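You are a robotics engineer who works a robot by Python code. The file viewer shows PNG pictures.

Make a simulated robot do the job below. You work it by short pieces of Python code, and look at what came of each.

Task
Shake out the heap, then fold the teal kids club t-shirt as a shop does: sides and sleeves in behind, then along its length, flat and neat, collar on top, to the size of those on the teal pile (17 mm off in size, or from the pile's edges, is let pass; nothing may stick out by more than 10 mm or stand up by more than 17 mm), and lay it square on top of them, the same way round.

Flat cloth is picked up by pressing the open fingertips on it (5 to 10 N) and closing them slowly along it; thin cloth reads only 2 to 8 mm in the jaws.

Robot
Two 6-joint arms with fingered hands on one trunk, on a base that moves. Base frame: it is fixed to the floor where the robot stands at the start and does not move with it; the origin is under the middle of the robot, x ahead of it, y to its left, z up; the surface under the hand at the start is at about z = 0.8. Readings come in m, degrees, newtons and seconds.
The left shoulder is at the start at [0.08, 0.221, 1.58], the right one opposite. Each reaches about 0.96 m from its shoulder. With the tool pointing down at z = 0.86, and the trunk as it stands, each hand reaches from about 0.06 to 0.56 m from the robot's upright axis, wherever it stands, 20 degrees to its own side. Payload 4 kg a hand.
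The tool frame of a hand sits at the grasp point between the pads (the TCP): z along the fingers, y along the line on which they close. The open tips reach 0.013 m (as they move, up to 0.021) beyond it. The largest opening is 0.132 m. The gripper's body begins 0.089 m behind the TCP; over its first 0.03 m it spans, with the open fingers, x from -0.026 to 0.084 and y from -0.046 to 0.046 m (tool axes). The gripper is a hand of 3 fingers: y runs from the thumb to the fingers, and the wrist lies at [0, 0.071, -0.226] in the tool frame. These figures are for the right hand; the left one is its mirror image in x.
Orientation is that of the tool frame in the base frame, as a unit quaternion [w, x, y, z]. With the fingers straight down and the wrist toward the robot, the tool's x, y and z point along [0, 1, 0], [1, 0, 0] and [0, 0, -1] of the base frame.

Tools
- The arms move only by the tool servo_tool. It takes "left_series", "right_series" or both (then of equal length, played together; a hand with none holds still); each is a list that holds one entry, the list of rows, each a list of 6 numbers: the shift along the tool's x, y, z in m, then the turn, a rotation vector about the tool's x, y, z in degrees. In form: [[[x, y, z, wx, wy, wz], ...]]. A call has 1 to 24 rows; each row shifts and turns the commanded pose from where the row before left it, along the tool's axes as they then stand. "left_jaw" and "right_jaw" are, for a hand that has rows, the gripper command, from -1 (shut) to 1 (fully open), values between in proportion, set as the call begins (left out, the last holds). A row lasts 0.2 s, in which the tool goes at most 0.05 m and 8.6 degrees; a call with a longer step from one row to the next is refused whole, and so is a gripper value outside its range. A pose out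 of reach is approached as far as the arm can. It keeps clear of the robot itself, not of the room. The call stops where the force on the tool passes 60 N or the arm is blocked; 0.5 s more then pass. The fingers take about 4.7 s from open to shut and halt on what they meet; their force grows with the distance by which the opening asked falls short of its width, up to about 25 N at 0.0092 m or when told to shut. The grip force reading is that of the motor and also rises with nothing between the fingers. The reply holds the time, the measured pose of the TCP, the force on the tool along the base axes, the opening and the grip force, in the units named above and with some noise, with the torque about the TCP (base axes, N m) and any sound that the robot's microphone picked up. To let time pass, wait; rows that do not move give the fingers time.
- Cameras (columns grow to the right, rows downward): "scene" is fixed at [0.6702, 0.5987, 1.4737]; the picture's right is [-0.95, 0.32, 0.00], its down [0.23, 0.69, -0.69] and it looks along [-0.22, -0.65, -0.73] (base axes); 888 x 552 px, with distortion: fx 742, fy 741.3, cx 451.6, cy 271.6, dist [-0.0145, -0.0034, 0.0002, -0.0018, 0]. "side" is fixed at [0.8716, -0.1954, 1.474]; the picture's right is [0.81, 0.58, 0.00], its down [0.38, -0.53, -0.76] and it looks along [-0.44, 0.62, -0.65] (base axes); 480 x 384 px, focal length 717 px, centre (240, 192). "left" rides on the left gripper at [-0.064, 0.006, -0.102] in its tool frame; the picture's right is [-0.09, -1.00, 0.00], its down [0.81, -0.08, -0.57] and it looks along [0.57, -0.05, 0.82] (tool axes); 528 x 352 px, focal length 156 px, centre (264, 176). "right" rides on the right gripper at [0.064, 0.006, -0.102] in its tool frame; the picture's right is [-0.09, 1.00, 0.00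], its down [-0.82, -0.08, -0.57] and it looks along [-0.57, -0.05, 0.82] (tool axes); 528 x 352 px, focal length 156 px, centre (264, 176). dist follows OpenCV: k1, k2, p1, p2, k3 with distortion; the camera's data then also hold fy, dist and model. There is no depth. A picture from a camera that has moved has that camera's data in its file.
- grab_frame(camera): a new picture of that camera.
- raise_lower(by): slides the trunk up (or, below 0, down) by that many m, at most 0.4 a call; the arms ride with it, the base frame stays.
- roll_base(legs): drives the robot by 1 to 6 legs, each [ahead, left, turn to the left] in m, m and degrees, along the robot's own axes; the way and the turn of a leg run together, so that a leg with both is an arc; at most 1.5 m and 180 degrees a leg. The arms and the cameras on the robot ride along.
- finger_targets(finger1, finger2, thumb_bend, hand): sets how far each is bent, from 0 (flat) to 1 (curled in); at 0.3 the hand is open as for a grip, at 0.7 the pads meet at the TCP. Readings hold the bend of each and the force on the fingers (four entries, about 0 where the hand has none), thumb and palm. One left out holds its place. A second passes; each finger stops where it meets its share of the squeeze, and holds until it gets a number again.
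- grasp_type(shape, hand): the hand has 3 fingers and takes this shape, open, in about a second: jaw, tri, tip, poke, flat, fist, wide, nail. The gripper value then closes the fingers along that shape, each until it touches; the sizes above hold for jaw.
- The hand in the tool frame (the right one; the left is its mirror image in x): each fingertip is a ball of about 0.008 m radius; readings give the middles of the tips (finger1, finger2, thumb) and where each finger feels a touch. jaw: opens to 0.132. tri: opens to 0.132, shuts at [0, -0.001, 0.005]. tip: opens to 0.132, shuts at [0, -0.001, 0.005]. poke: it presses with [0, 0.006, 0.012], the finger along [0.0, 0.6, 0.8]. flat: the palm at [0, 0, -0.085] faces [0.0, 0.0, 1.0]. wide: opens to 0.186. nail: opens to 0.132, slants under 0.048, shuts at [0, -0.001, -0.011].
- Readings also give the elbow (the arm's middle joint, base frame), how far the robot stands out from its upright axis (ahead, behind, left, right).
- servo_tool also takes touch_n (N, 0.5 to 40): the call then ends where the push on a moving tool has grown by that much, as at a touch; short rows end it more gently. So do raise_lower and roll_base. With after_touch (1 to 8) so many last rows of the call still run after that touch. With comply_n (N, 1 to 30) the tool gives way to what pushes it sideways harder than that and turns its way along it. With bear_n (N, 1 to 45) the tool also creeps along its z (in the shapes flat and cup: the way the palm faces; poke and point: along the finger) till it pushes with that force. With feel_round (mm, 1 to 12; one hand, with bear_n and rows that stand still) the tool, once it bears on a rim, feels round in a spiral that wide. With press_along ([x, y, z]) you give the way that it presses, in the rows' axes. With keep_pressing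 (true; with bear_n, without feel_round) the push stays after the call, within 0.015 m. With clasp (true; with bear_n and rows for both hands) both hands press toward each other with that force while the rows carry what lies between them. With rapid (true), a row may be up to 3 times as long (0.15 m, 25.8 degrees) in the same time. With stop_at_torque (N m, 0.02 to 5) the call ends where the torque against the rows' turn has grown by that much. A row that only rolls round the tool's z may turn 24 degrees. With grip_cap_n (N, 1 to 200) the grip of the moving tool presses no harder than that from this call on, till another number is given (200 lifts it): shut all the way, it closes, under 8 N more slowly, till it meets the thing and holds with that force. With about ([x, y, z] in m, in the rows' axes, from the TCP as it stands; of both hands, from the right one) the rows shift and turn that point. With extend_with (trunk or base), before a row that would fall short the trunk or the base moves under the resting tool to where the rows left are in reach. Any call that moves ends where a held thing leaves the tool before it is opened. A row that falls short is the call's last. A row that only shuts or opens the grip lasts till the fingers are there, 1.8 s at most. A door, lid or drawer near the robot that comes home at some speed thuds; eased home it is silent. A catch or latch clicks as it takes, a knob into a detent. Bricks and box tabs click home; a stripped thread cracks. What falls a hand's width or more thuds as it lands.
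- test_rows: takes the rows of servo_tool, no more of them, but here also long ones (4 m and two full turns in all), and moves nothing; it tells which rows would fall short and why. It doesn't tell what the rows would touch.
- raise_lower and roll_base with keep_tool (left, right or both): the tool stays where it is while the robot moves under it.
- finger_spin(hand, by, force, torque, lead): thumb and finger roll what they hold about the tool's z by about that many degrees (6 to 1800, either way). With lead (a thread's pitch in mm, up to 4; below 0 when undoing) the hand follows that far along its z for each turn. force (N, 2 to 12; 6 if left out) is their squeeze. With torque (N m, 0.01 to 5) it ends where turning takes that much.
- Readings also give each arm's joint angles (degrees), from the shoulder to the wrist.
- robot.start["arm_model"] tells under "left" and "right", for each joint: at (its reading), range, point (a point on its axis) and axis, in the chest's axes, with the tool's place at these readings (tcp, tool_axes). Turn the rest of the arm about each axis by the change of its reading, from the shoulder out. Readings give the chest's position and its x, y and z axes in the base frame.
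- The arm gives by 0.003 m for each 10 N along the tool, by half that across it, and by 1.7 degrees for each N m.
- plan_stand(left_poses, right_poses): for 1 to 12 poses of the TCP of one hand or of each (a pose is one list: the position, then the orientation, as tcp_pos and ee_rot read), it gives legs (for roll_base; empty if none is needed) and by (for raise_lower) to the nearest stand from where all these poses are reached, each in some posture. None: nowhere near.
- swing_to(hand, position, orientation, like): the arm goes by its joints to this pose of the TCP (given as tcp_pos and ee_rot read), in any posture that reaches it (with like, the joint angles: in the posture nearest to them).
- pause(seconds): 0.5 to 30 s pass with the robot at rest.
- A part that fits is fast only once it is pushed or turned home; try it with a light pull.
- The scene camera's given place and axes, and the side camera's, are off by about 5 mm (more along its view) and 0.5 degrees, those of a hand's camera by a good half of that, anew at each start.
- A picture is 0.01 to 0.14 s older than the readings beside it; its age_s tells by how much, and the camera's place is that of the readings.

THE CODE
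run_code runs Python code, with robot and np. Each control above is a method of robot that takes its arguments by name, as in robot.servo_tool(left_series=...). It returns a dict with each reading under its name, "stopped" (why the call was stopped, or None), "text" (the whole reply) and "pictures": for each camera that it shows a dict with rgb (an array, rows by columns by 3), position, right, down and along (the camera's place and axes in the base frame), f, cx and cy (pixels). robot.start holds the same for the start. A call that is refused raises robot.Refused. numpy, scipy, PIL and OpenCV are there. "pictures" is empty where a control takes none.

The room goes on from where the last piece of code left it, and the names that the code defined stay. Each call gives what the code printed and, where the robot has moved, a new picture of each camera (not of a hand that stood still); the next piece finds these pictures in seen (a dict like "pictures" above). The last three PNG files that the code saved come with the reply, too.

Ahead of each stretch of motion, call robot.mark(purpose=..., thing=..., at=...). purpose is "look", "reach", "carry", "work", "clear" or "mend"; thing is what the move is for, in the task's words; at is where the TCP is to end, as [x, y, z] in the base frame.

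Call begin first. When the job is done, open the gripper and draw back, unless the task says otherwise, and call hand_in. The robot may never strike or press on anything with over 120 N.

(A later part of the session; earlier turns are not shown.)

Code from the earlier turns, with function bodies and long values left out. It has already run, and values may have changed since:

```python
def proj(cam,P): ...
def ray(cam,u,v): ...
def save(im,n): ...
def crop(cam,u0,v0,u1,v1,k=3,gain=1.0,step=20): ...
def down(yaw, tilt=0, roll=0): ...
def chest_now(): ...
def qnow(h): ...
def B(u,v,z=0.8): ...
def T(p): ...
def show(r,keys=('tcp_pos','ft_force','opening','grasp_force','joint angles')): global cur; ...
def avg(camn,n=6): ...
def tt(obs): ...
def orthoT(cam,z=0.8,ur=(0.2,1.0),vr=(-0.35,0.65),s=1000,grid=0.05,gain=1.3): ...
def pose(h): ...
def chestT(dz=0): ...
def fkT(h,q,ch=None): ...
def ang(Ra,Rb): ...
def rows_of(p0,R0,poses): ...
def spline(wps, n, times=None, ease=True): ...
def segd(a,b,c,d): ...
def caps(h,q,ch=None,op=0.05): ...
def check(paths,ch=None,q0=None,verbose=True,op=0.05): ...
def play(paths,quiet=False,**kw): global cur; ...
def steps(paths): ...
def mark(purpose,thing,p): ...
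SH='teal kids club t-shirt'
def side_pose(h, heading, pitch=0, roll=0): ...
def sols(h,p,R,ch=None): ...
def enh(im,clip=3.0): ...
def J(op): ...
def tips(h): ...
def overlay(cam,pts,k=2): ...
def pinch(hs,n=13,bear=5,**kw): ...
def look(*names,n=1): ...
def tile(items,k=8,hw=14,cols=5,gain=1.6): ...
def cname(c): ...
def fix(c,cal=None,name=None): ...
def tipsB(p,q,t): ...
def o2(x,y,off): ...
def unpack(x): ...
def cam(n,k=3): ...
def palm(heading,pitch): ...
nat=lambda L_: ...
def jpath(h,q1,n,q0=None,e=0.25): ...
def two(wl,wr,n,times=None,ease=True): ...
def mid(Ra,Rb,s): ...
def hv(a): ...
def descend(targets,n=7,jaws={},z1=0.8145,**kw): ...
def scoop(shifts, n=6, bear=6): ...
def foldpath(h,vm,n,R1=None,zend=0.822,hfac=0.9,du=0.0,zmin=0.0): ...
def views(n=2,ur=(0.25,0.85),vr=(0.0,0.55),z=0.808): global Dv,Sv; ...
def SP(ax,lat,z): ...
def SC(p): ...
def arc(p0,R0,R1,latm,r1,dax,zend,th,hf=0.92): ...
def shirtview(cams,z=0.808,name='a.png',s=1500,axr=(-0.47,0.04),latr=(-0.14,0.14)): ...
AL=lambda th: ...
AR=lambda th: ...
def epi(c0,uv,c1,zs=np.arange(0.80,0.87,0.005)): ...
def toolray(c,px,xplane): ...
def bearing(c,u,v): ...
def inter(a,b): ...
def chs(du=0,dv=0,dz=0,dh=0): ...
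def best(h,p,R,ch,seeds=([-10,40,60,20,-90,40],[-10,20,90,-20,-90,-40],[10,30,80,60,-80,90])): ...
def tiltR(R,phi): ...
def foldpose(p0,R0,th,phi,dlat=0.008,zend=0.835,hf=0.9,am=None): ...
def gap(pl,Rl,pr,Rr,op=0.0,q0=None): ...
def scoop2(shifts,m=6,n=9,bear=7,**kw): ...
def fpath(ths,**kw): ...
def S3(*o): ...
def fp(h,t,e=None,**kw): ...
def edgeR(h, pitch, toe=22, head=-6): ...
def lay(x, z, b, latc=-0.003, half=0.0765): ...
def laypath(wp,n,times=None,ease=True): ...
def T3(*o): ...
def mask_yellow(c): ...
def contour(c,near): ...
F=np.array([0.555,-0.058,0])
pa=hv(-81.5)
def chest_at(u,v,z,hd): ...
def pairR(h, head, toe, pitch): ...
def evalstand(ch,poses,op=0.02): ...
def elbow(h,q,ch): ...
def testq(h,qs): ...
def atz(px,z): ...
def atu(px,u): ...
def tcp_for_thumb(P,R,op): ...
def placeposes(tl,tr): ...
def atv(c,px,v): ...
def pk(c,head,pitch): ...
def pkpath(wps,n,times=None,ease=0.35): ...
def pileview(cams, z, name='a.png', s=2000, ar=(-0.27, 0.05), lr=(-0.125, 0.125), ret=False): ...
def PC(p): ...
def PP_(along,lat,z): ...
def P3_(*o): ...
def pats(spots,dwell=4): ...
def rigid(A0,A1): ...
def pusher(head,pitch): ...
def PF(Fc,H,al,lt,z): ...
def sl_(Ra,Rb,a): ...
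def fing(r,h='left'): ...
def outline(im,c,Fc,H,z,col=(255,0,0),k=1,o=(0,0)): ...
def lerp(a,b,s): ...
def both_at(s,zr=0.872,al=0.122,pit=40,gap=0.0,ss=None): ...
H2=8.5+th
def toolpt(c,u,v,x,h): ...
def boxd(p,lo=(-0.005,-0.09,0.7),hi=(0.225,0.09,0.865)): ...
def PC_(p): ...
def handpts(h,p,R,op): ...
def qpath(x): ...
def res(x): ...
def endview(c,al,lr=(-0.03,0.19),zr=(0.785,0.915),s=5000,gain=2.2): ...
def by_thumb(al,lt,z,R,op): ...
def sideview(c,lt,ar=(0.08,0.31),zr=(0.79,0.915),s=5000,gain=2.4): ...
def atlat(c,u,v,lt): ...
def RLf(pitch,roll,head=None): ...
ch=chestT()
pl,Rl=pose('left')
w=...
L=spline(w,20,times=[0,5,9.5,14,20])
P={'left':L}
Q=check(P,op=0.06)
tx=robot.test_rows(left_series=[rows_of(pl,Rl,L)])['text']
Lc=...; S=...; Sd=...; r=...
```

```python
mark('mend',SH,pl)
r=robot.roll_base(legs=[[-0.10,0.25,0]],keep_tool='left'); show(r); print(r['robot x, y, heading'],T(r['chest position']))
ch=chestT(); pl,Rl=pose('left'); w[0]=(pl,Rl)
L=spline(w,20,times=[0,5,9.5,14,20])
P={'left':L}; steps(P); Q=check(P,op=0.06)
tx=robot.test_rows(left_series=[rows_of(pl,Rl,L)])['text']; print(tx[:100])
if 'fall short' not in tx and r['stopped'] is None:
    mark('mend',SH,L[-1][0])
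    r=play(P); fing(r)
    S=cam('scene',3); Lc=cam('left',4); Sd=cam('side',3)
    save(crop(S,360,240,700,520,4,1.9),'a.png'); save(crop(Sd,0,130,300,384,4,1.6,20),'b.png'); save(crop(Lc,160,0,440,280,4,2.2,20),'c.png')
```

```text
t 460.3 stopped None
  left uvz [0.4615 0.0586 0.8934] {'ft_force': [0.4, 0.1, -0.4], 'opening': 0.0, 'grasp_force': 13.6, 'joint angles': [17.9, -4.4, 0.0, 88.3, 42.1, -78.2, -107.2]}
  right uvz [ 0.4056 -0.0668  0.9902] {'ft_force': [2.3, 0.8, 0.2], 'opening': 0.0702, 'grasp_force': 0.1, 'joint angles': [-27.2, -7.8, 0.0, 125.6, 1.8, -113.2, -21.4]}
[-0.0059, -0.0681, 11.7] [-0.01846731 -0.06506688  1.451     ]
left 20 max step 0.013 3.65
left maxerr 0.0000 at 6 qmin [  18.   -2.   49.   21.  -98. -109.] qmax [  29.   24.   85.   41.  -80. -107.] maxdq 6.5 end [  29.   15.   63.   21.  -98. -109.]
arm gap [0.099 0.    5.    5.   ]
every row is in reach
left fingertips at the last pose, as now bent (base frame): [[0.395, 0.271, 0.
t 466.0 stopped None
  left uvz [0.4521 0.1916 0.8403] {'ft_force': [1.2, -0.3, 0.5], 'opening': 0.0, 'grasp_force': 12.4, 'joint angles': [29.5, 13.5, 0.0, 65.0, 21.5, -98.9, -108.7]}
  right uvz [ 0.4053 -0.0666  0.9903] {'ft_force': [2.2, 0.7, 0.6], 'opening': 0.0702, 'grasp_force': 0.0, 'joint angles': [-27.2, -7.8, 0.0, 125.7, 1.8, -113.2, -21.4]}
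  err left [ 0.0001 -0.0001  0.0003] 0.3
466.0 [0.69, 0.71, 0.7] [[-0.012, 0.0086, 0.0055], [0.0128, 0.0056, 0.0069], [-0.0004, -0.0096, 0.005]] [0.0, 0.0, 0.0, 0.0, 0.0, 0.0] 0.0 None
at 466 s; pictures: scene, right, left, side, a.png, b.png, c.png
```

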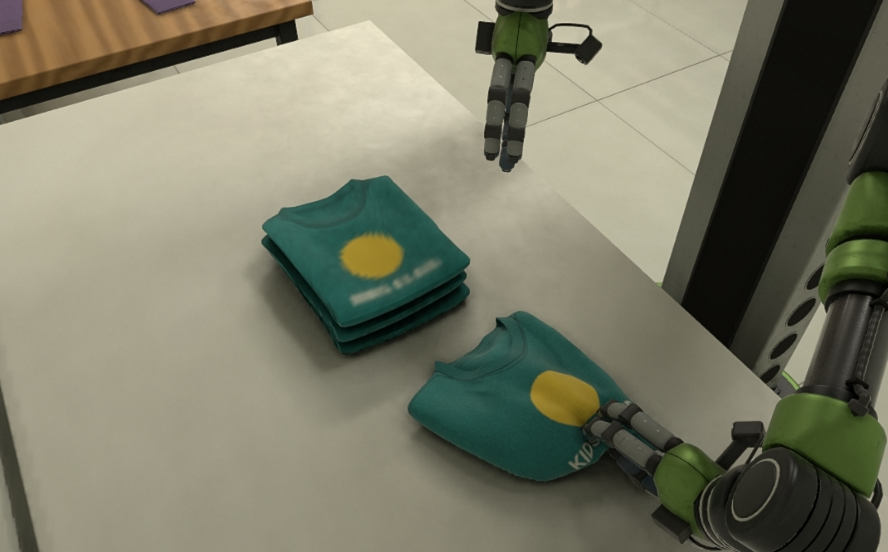

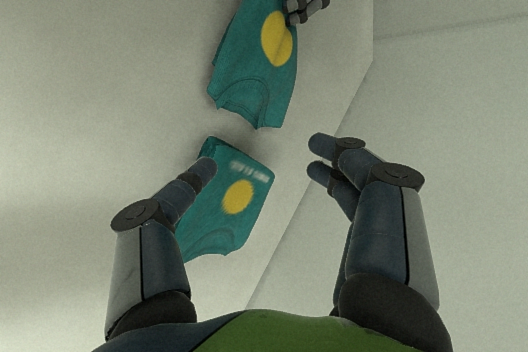

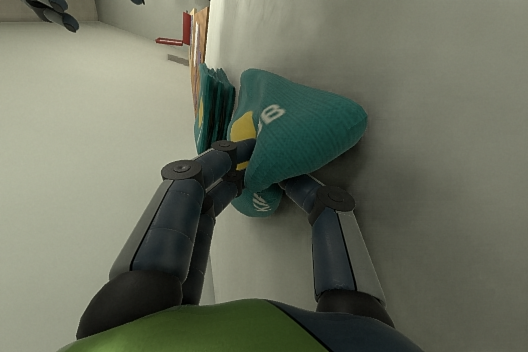

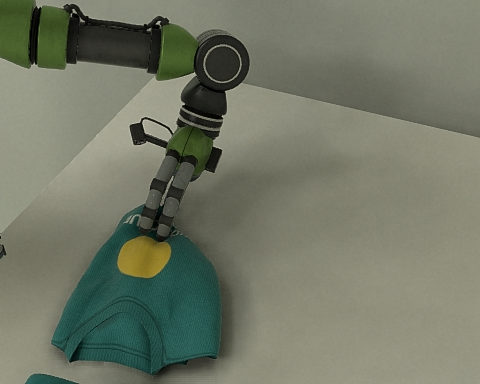

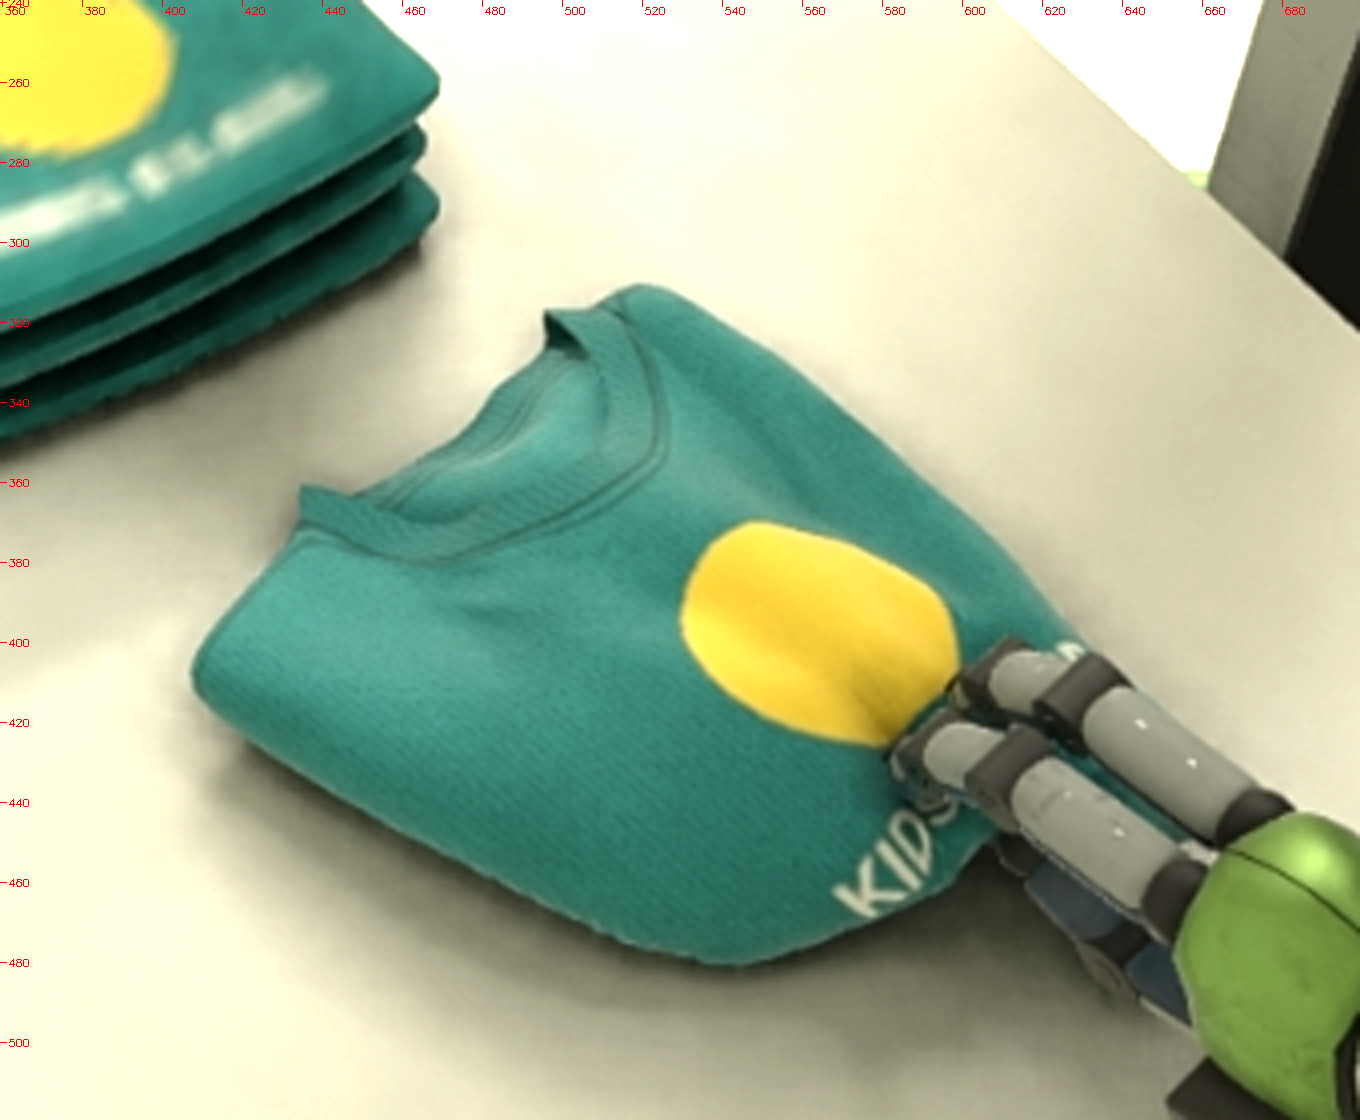

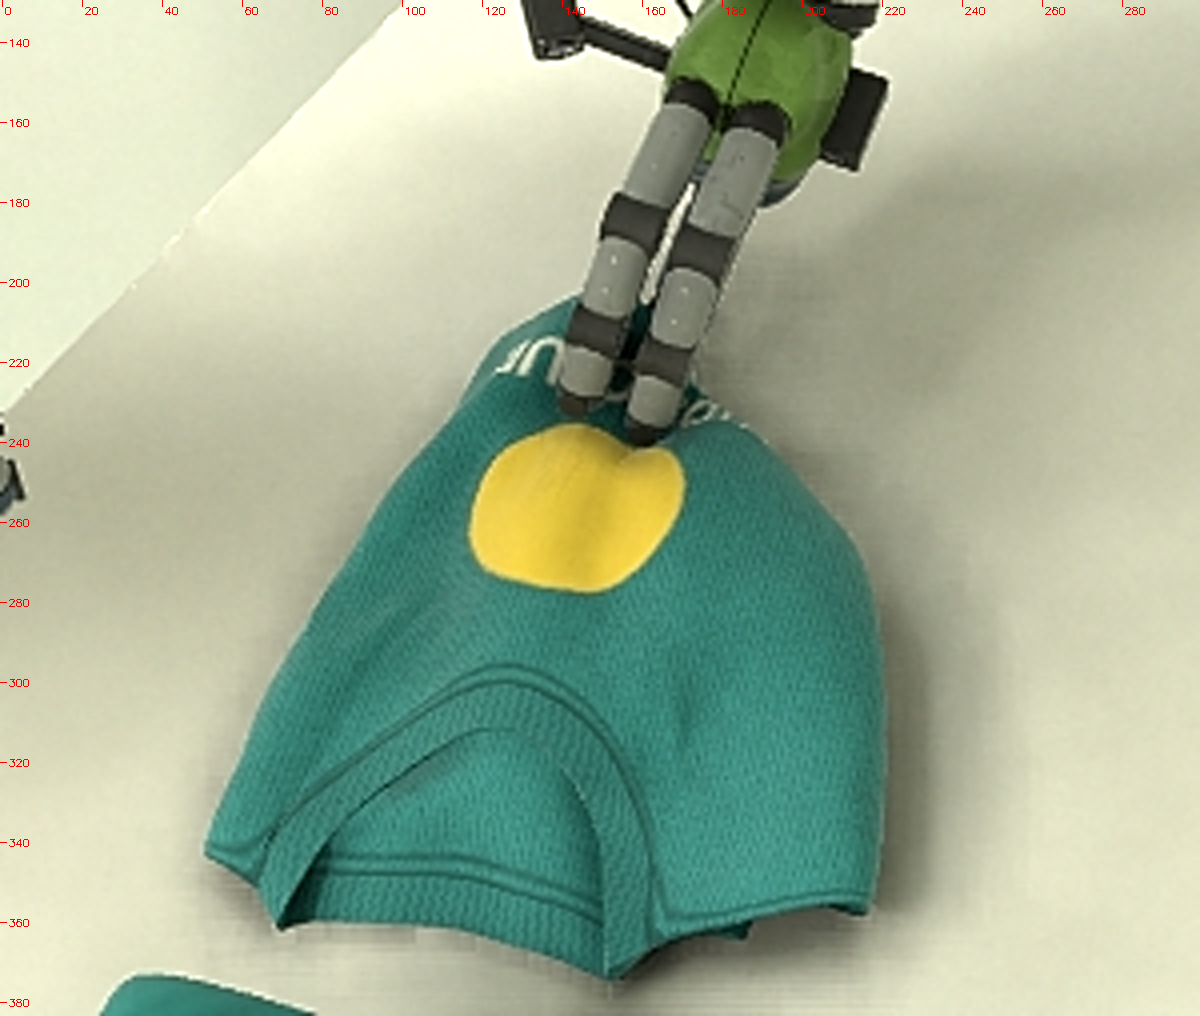

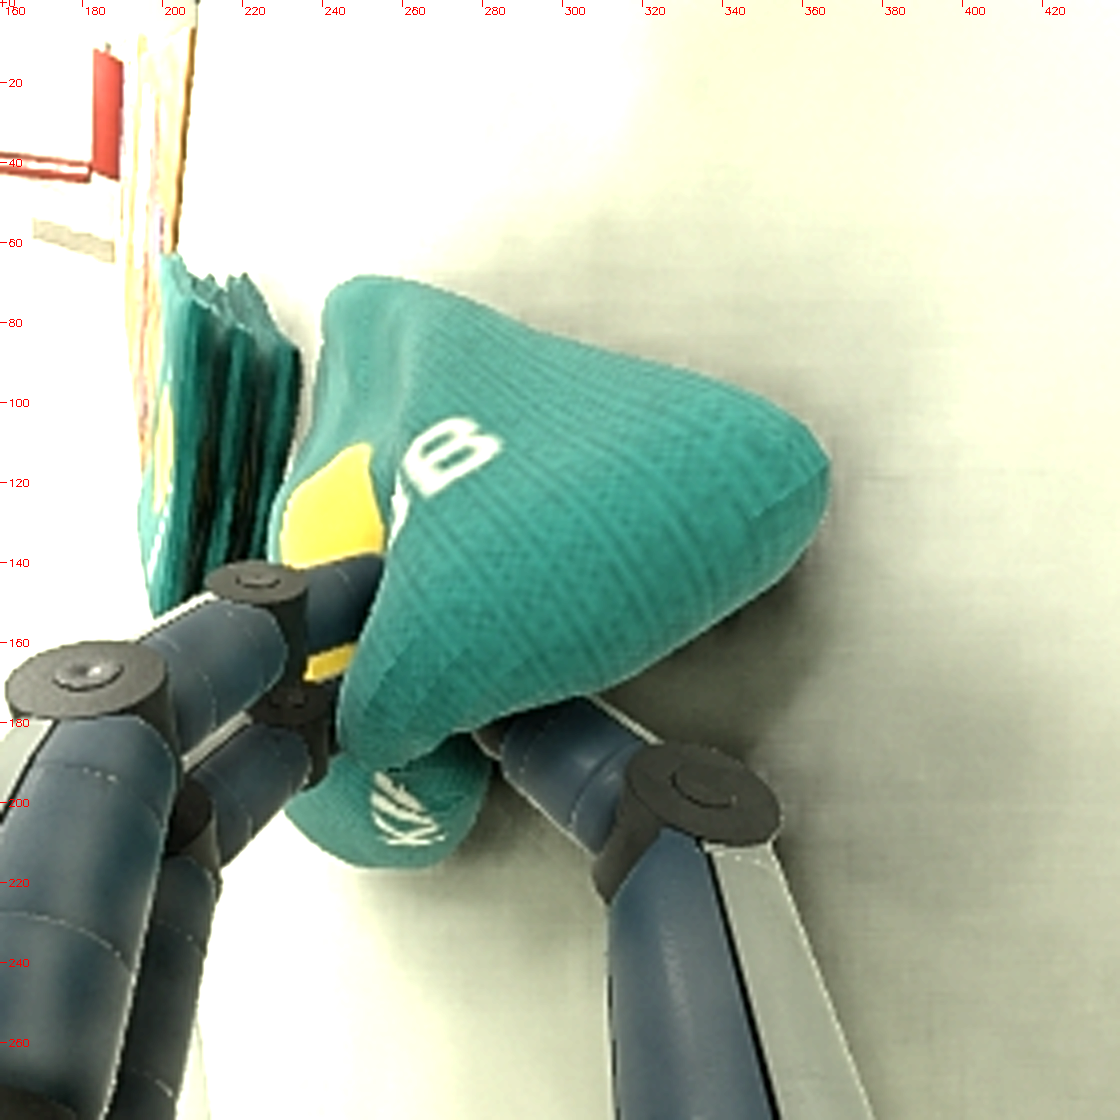

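```python
pl,Rl=pose('left')
w=[(pl,Rl),(PP_(-0.243,-0.066,0.875),RLf(16,-12,H2-87)),(PP_(-0.24,-0.062,0.895),RLf(12,-42,H2-88))]
L=spline(w,11,times=[0,4.5,10])
P={'left':L}; steps(P); Q=check(P,op=0.06)
tx=robot.test_rows(left_series=[rows_of(pl,Rl,L)])['text']; print(tx[:100])
if 'fall short' not in tx:
    mark('mend',SH,L[-1][0])
    r=play(P); fing(r)
    S=cam('scene',3); Lc=cam('left',4); Sd=cam('side',3)
    save(crop(S,400,260,720,520,4,1.9),'a.png'); save(crop(Sd,0,130,300,384,4,1.6,20),'b.png'); save(crop(Lc,160,0,440,280,4,2.2,20),'c.png')
```

```text
left 11 max step 0.0078 6.76
left maxerr 0.0000 at 7 qmin [  30.    3.   66.   23.  -98. -149.] qmax [  38.   13.   78.   56.  -78. -110.] maxdq 5.1 end [  38.    3.   76.   56.  -78. -149.]
arm gap [ 0.203 10.     5.     5.   ]
every row is in reach
left fingertips at the last pose, as now bent (base frame): [[0.397, 0.27, 0.8
t 468.9 stopped None
  left uvz [0.4579 0.1893 0.8944] {'ft_force': [1.9, 0.0, -1.3], 'opening': 0.0, 'grasp_force': 12.9, 'joint angles': [38.5, 2.0, 0.0, 77.4, 56.3, -78.0, -149.6]}
  right uvz [ 0.4054 -0.0666  0.9903] {'ft_force': [2.2, 1.0, 0.6], 'opening': 0.0702, 'grasp_force': 0.1, 'joint angles': [-27.2, -7.8, 0.0, 125.7, 1.8, -113.2, -21.4]}
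  err left [-0.0002  0.0002 -0.0006] 0.2
468.9 [0.69, 0.71, 0.7] [[-0.012, 0.0086, 0.0055], [0.0128, 0.0056, 0.0069], [-0.0004, -0.0096, 0.005]] [0.1, 0.0, 0.1, 0.0, 0.0, 0.0] 0.0 None
at 469 s; pictures: scene, left, side, a.png, b.png, c.png
```

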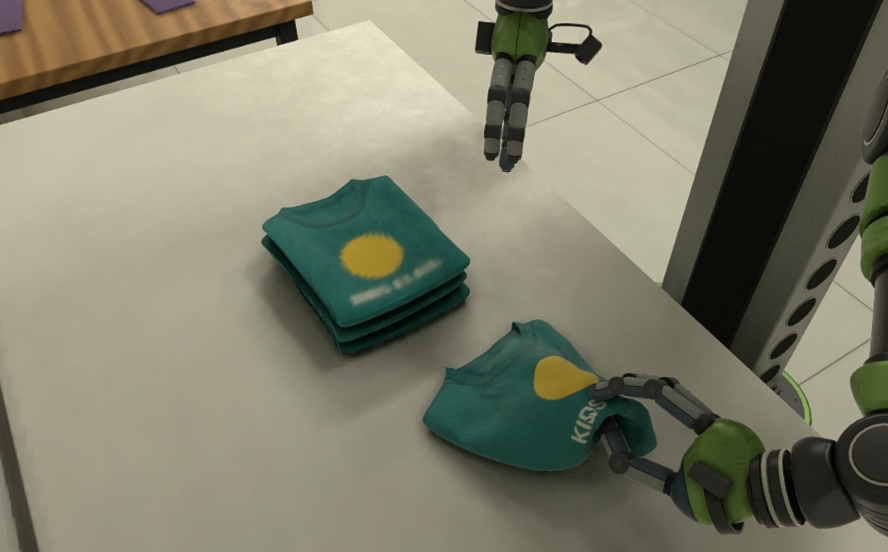

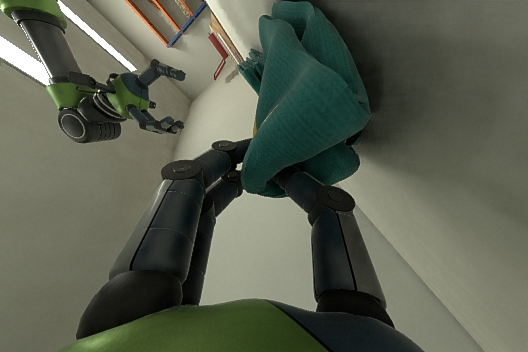

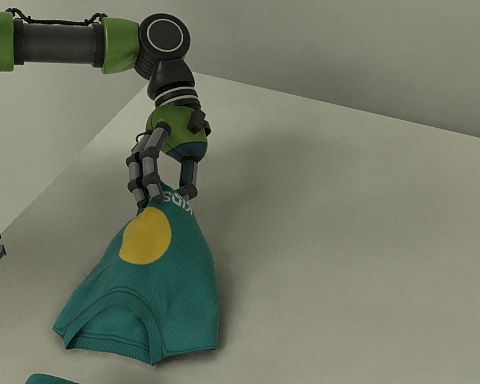

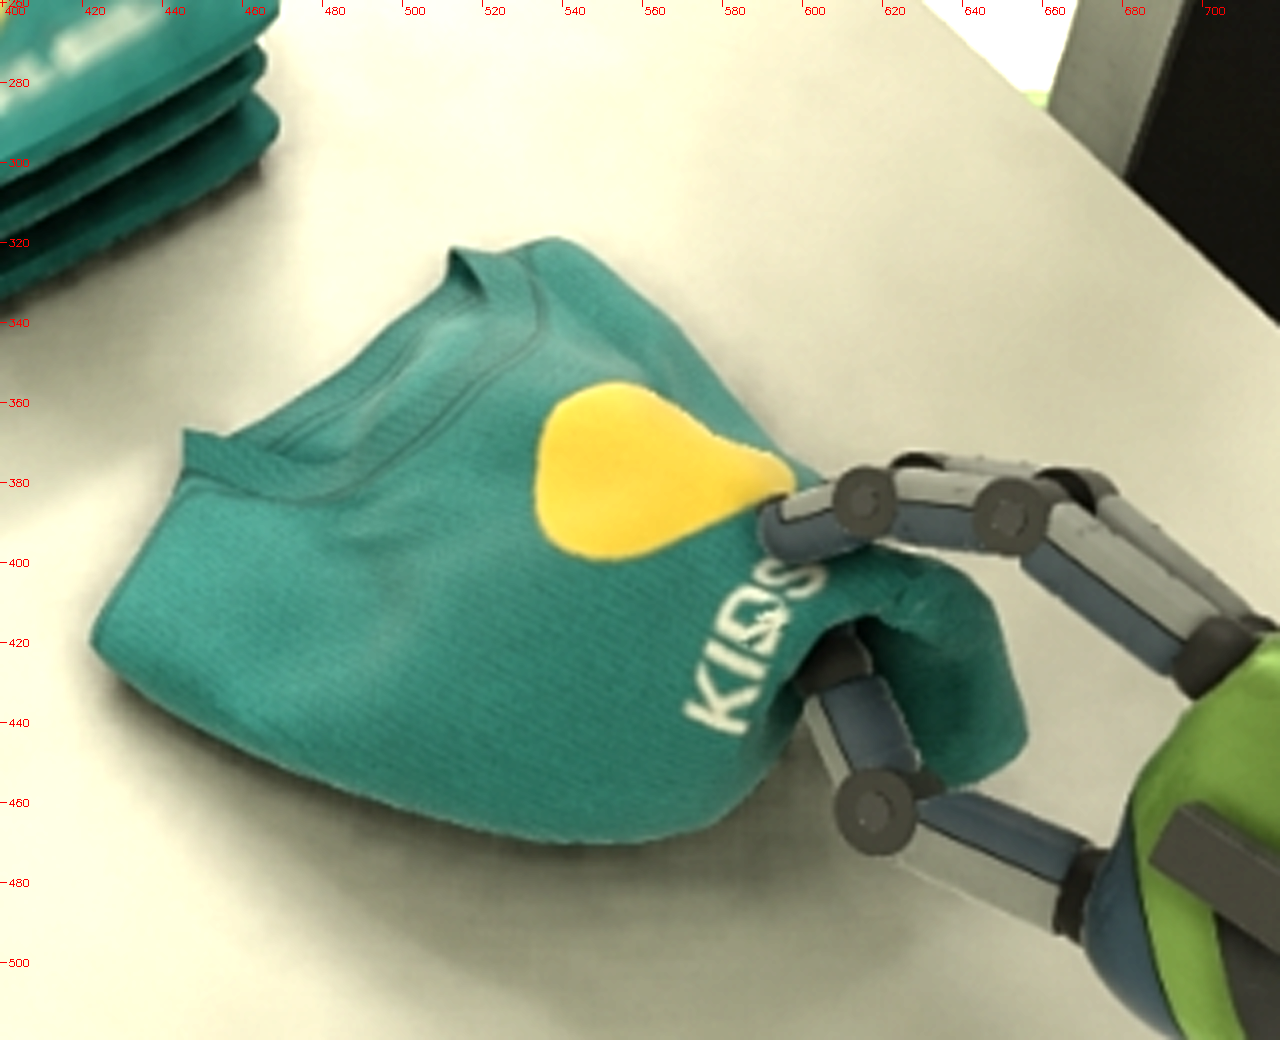

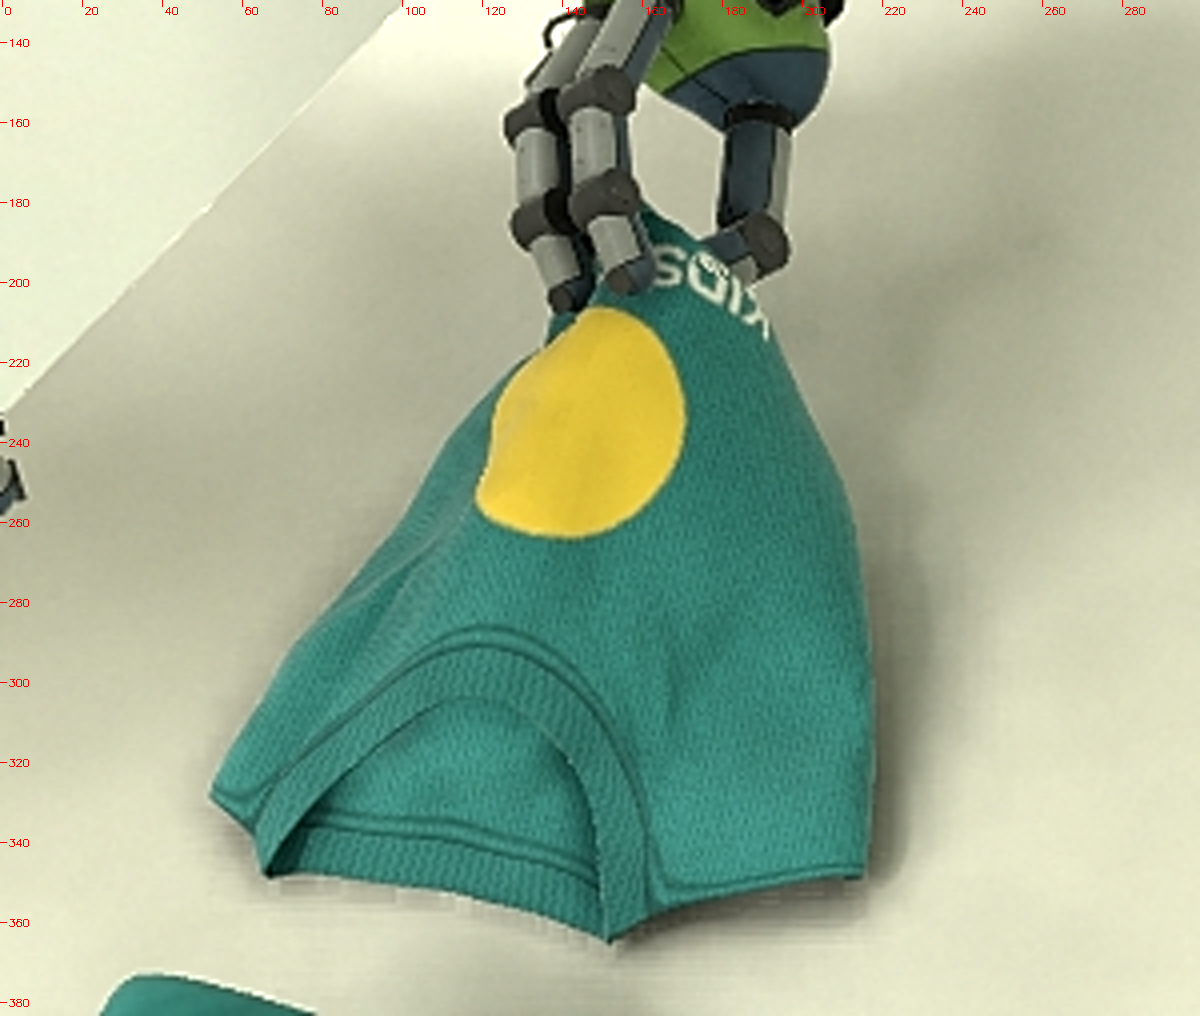

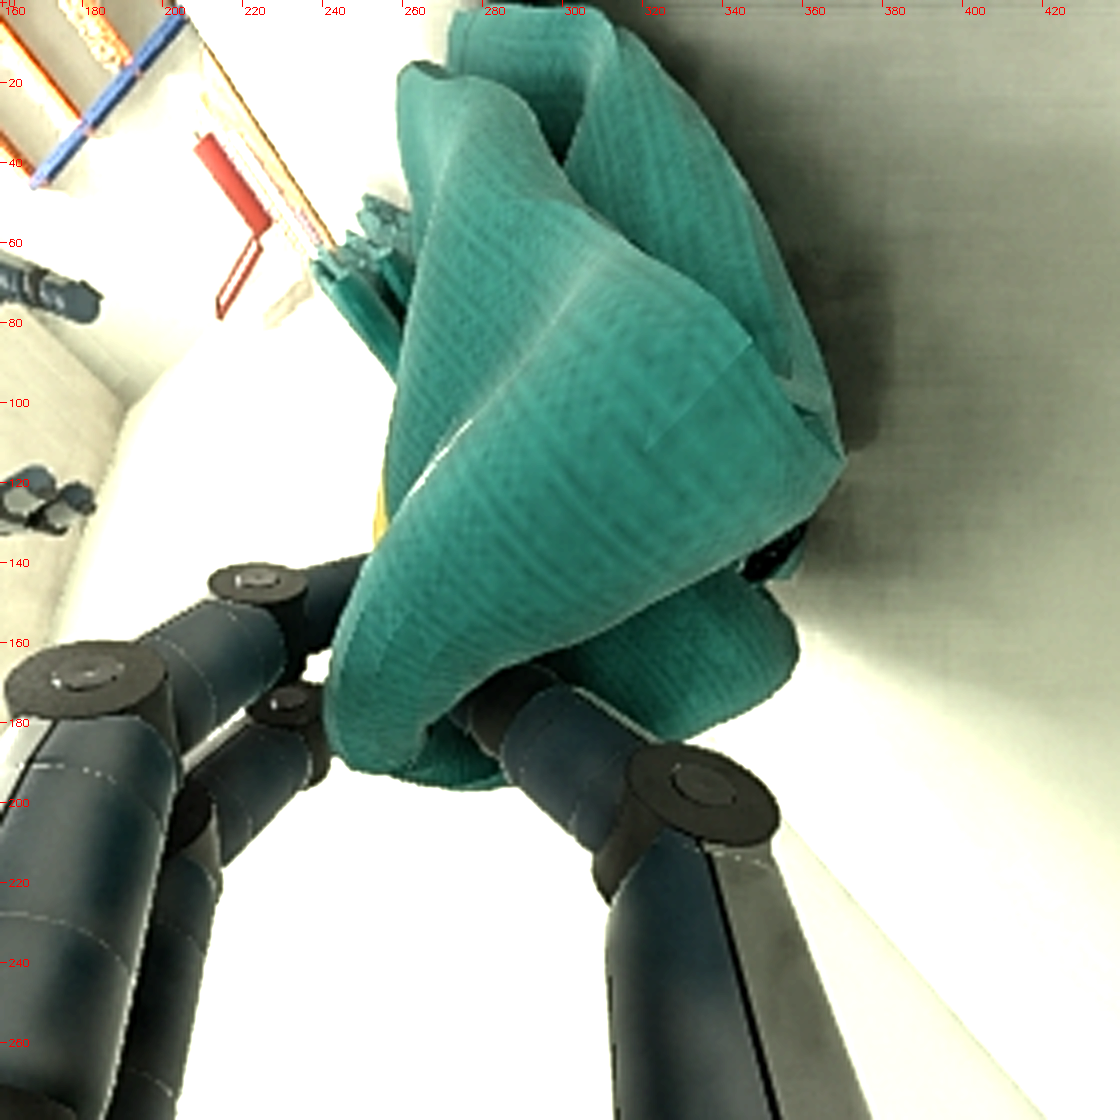

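```python
pl,Rl=pose('left'); c0=PC(pl); print('pinch',c0,'cam',PC(T(Lc['position'])))
def epi(cA,px,cB,al_list):
    o=T(cA['position']); d=T(ray(cA,*px)); out=[]
    for a in al_list:
        p=o+d*(a-(o-F)@pa)/(d@pa); out.append((PC(p).tolist(),proj(cB,B(*p)).round().tolist()))
    return out
for px in ((358,161),(371,114),(345,143),(320,185)):
    print(px); [print('   ',a) for a in epi(Lc,px,S,(-0.28,-0.265,-0.25,-0.235,-0.22,-0.2,-0.18))]
print('K',P3_((S,577,438),(Sd,190,210)))
```

```text
pinch [-0.2402 -0.0622  0.8944] cam [-0.3374 -0.1256  0.8688]
(358, 161)
    ([-0.28, -0.0534, 0.8445], [619.0, 463.0])
    ([-0.265, -0.0345, 0.8381], [592.0, 465.0])
    ([-0.25, -0.0157, 0.8318], [566.0, 467.0])
    ([-0.235, 0.0032, 0.8254], [540.0, 469.0])
    ([-0.22, 0.0221, 0.8191], [515.0, 471.0])
    ([-0.2, 0.0472, 0.8106], [481.0, 473.0])
    ([-0.18, 0.0723, 0.8021], [449.0, 475.0])
(371, 114)
    ([-0.28, -0.075, 0.8333], [633.0, 458.0])
    ([-0.265, -0.0618, 0.8241], [611.0, 458.0])
    ([-0.25, -0.0486, 0.8148], [589.0, 458.0])
    ([-0.235, -0.0353, 0.8056], [568.0, 459.0])
    ([-0.22, -0.0221, 0.7963], [548.0, 459.0])
    ([-0.2, -0.0045, 0.784], [521.0, 460.0])
    ([-0.18, 0.0131, 0.7716], [495.0, 460.0])
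(345, 143)
    ([-0.28, -0.0695, 0.8471], [632.0, 453.0])
    ([-0.265, -0.0548, 0.8415], [609.0, 452.0])
    ([-0.25, -0.0402, 0.8358], [586.0, 452.0])
    ([-0.235, -0.0255, 0.8301], [564.0, 451.0])
    ([-0.22, -0.0109, 0.8245], [542.0, 451.0])
    ([-0.2, 0.0086, 0.8169], [513.0, 450.0])
    ([-0.18, 0.0282, 0.8094], [485.0, 449.0])
(320, 185)
    ([-0.28, -0.0536, 0.8672], [623.0, 451.0])
    ([-0.265, -0.0347, 0.8668], [597.0, 450.0])
    ([-0.25, -0.0159, 0.8664], [571.0, 448.0])
    ([-0.235, 0.0029, 0.866], [544.0, 447.0])
    ([-0.22, 0.0217, 0.8655], [518.0, 446.0])
    ([-0.2, 0.0468, 0.865], [484.0, 444.0])
    ([-0.18, 0.0718, 0.8644], [449.0, 442.0])
K (array([-0.2506, -0.0212,  0.8807]), [0.4, 0.3])
at 469 s; pictures: none, as the robot has not moved
```

```python
w=[(pl,Rl),(PP_(-0.24,-0.063,0.869),RLf(14,-41,H2-88)),(PP_(-0.238,-0.082,0.851),RLf(19,-28,H2-88)),(PP_(-0.237,-0.106,0.836),RLf(24,-10,H2-87)),(PP_(-0.24,-0.119,0.8285),RLf(26,0,H2-86))]
L=spline(w,16,times=[0,3,7.5,12,15])
P={'left':L}; steps(P); Q=check(P,op=0.06); print(min(min(a[2]-r for a,r in handpts('left',p,R,0.0)) for (p,R) in L))
tx=robot.test_rows(left_series=[rows_of(pl,Rl,L)])['text']; print(tx[:100])
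if 'fall short' not in tx:
    mark('mend',SH,L[-1][0])
    r=play(P); fing(r)
    S=cam('scene',3); Lc=cam('left',4); Sd=cam('side',3)
    save(crop(S,400,260,720,520,4,1.9),'a.png'); save(crop(Sd,0,130,300,384,4,1.6,20),'b.png'); save(crop(Lc,160,0,440,280,4,2.2,20),'c.png')
```

```text
left 16 max step 0.0079 5.28
left maxerr 0.0000 at 9 qmin [  33.   -0.   73.   22.  -92. -151.] qmax [  38.    3.   82.   56.  -74. -116.] maxdq 4.7 end [  33.    1.   81.   22.  -92. -116.]
arm gap [0.205 0.    5.    5.   ]
0.8105338901514587
every row is in reach
left fingertips at the last pose, as now bent (base frame): [[0.345, 0.253, 0.
t 472.7 stopped None
  left uvz [0.4014 0.185  0.8294] {'ft_force': [2.0, 0.5, 3.2], 'opening': 0.0, 'grasp_force': 13.6, 'joint angles': [32.8, 0.3, 0.0, 82.0, 21.6, -92.6, -115.4]}
  right uvz [ 0.4052 -0.0668  0.9903] {'ft_force': [2.2, 0.9, 0.5], 'opening': 0.0702, 'grasp_force': 0.1, 'joint angles': [-27.2, -7.8, 0.0, 125.6, 1.8, -113.2, -21.4]}
  err left [ 0.0001 -0.0004  0.0009] 0.2
472.7 [0.69, 0.71, 0.7] [[-0.012, 0.0086, 0.0055], [0.0128, 0.0056, 0.0069], [-0.0004, -0.0096, 0.005]] [0.1, 0.0, 0.1, 0.0, 0.1, 0.1] 0.0 None
at 473 s; pictures: scene, left, side, a.png, b.png, c.png
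```

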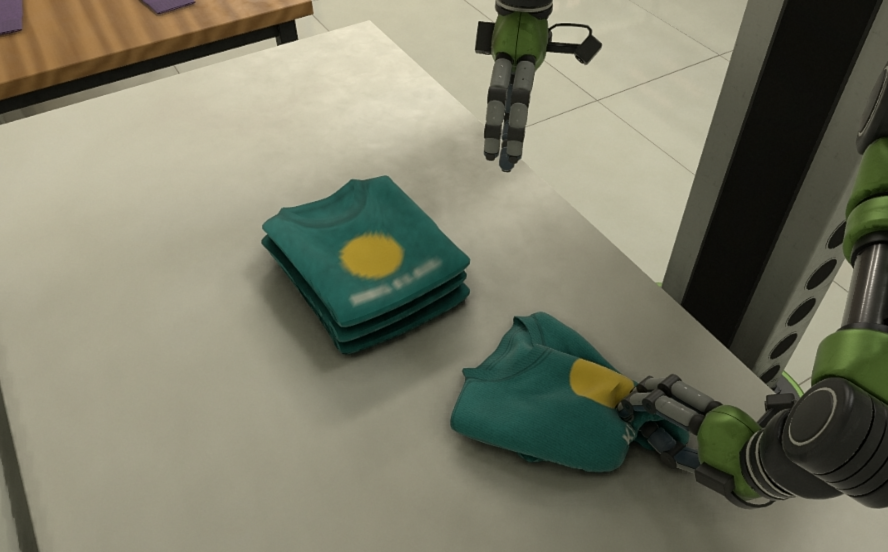

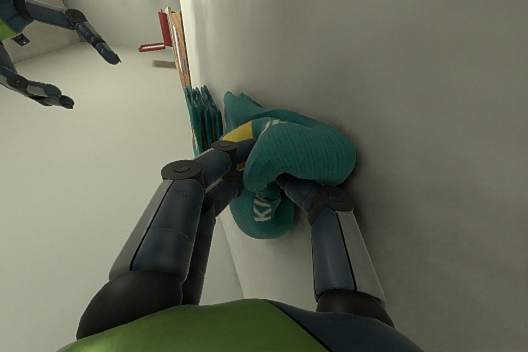

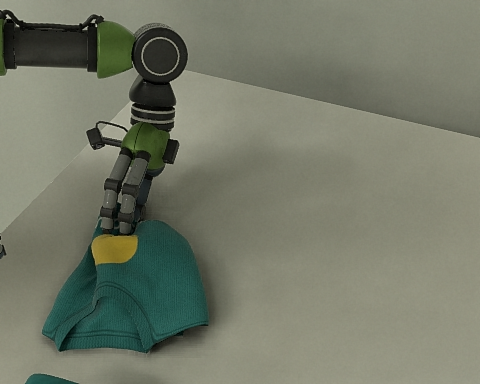

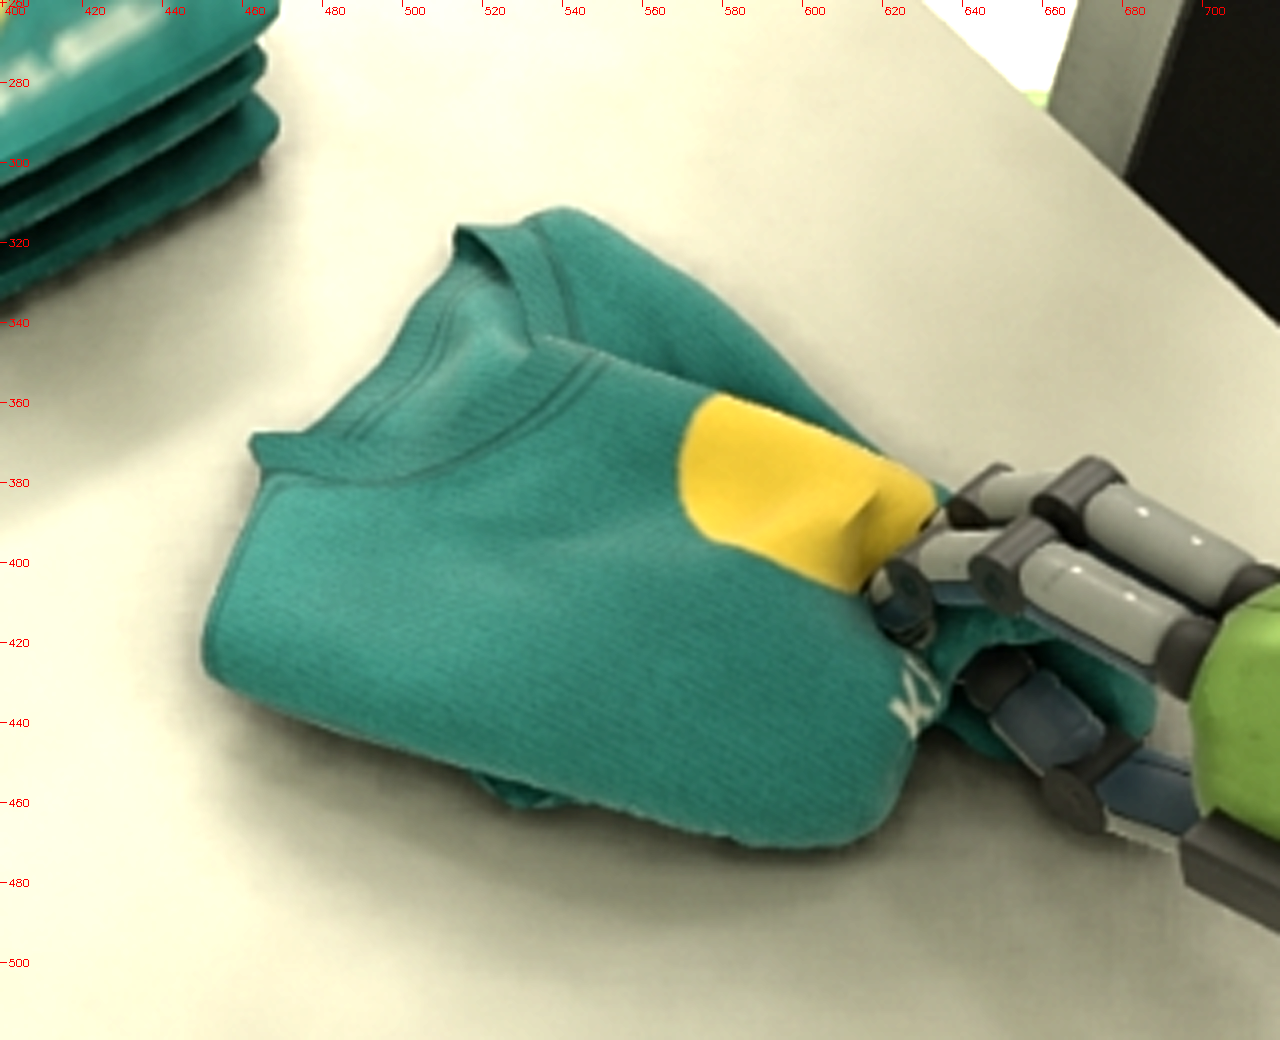

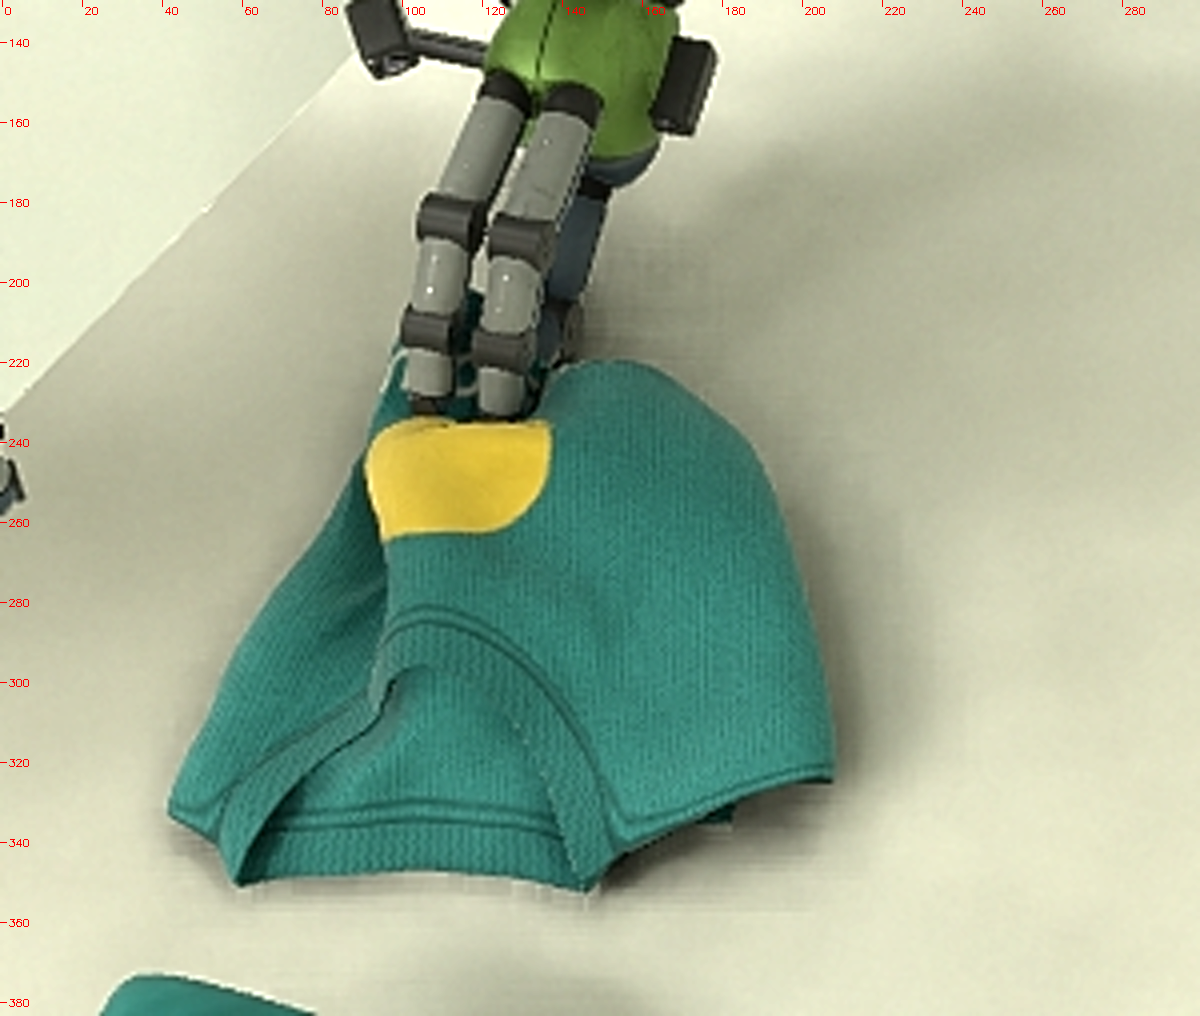

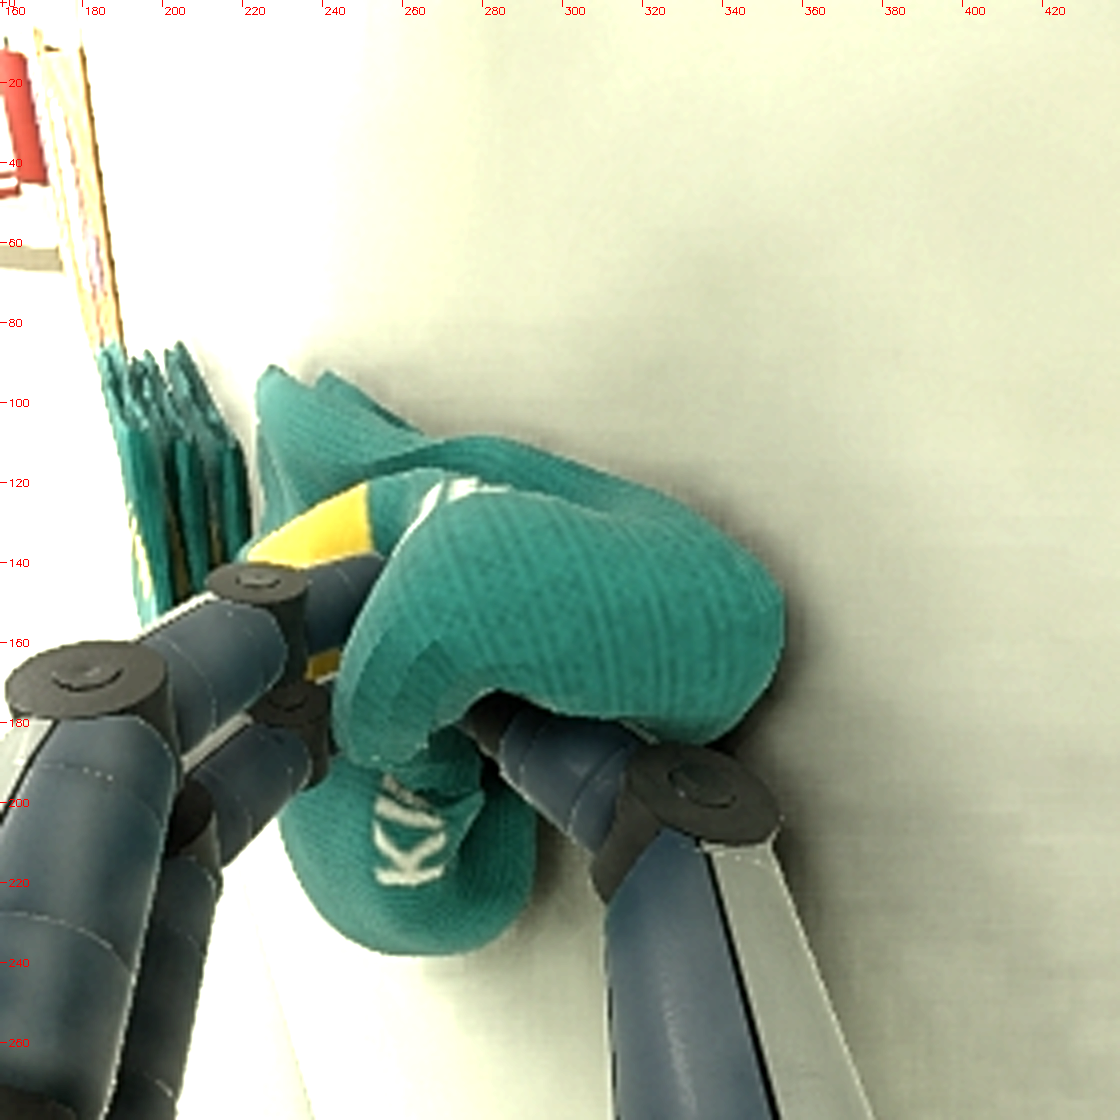

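```python
pl,Rl=pose('left'); pr,Rr=pose('right')
w=[(pl,Rl),(PP_(-0.243,-0.105,0.86),RLf(22,8,H2-87)),(PP_(-0.26,-0.075,0.885),RLf(17,14,H2-89)),(PP_(-0.285,-0.055,0.885),RLf(15,12,H2-90))]
L=spline(w,14,times=[0,4,9,13])
RR=palm(65,24); pre=by_thumb(-0.14,-0.155,0.88,RR,0.04)
Rr_=spline([(pr,Rr),(np.array([0.375,0.02,0.96]),mid(Rr,RR,0.5)),pre],14)
P={'left':L,'right':Rr_}; steps(P); Q=check(P,op=0.04); print(elbow('right',Q['right'][-1],chestT()),pre[0])
tx=robot.test_rows(left_series=[rows_of(pl,Rl,L)],right_series=[rows_of(pr,Rr,Rr_)])['text']; print(tx[:200])
if 'fall short' not in tx:
    mark('mend',SH,L[-1][0])
    r=play(P,right_jaw=J(0.04)); fing(r)
    S=cam('scene',3); Lc=cam('left',4); Sd=cam('side',3); Rc=cam('right',4)
    save(crop(S,420,260,740,540,4,1.9),'a.png'); save(crop(Rc,150,20,400,260,4,2.2,20),'b.png'); save(crop(Lc,160,0,440,280,4,2.2,20),'c.png')
```

```text
left 14 max step 0.0119 2.28
right 14 max step 0.0168 2.59
left maxerr 0.0000 at 7 qmin [  32.    2.   55.   22. -108. -116.] qmax [  34.   22.   81.   25.  -94. -111.] maxdq 3.9 end [  34.   22.   55.   25. -105. -116.]
right maxerr 0.0000 at 4 qmin [ -42.  -11.  103.    2. -112.  -25.] qmax [-28.  -8. 125.  11. -71. -18.] maxdq 4.2 end [-42.  -8. 103.  11. -71. -25.]
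arm gap [ 0.112 13.     5.     5.   ]
[ 0.064 -0.232 -0.376] [0.37539216 0.0905722  0.90811976]
every row is in reach
left fingertips at the last pose, as now bent (base frame): [[0.395, 0.316, 0.894], [0.416, 0.323, 0.885], [0.401, 0.324, 0.875]]
right fingertips at the last pose, as now bent (
t 476.8 stopped None
  left uvz [0.4624 0.235  0.8846] {'ft_force': [0.3, -0.5, 0.2], 'opening': 0.0, 'grasp_force': 13.2, 'joint angles': [34.6, 21.5, 0.0, 56.9, 25.0, -105.5, -116.0]}
  right uvz [0.3754 0.0909 0.908 ] {'ft_force': [2.4, 0.6, 0.5], 'opening': 0.0398, 'grasp_force': 0.0, 'joint angles': [-42.4, -8.8, 0.0, 103.6, 10.3, -71.0, -24.6]}
  err left [ 0.0002  0.0005 -0.0004] 0.4
  err right [ 0.      0.0004 -0.0001] 0.3
476.8 [0.69, 0.71, 0.7] [[-0.012, 0.0086, 0.0055], [0.0128, 0.0056, 0.0069], [-0.0004, -0.0096, 0.005]] [0.0, 0.0, 0.1, 0.1, 0.0, 0.0] 0.0 None
at 477 s; pictures: scene, right, left, side, a.png, b.png, c.png
```

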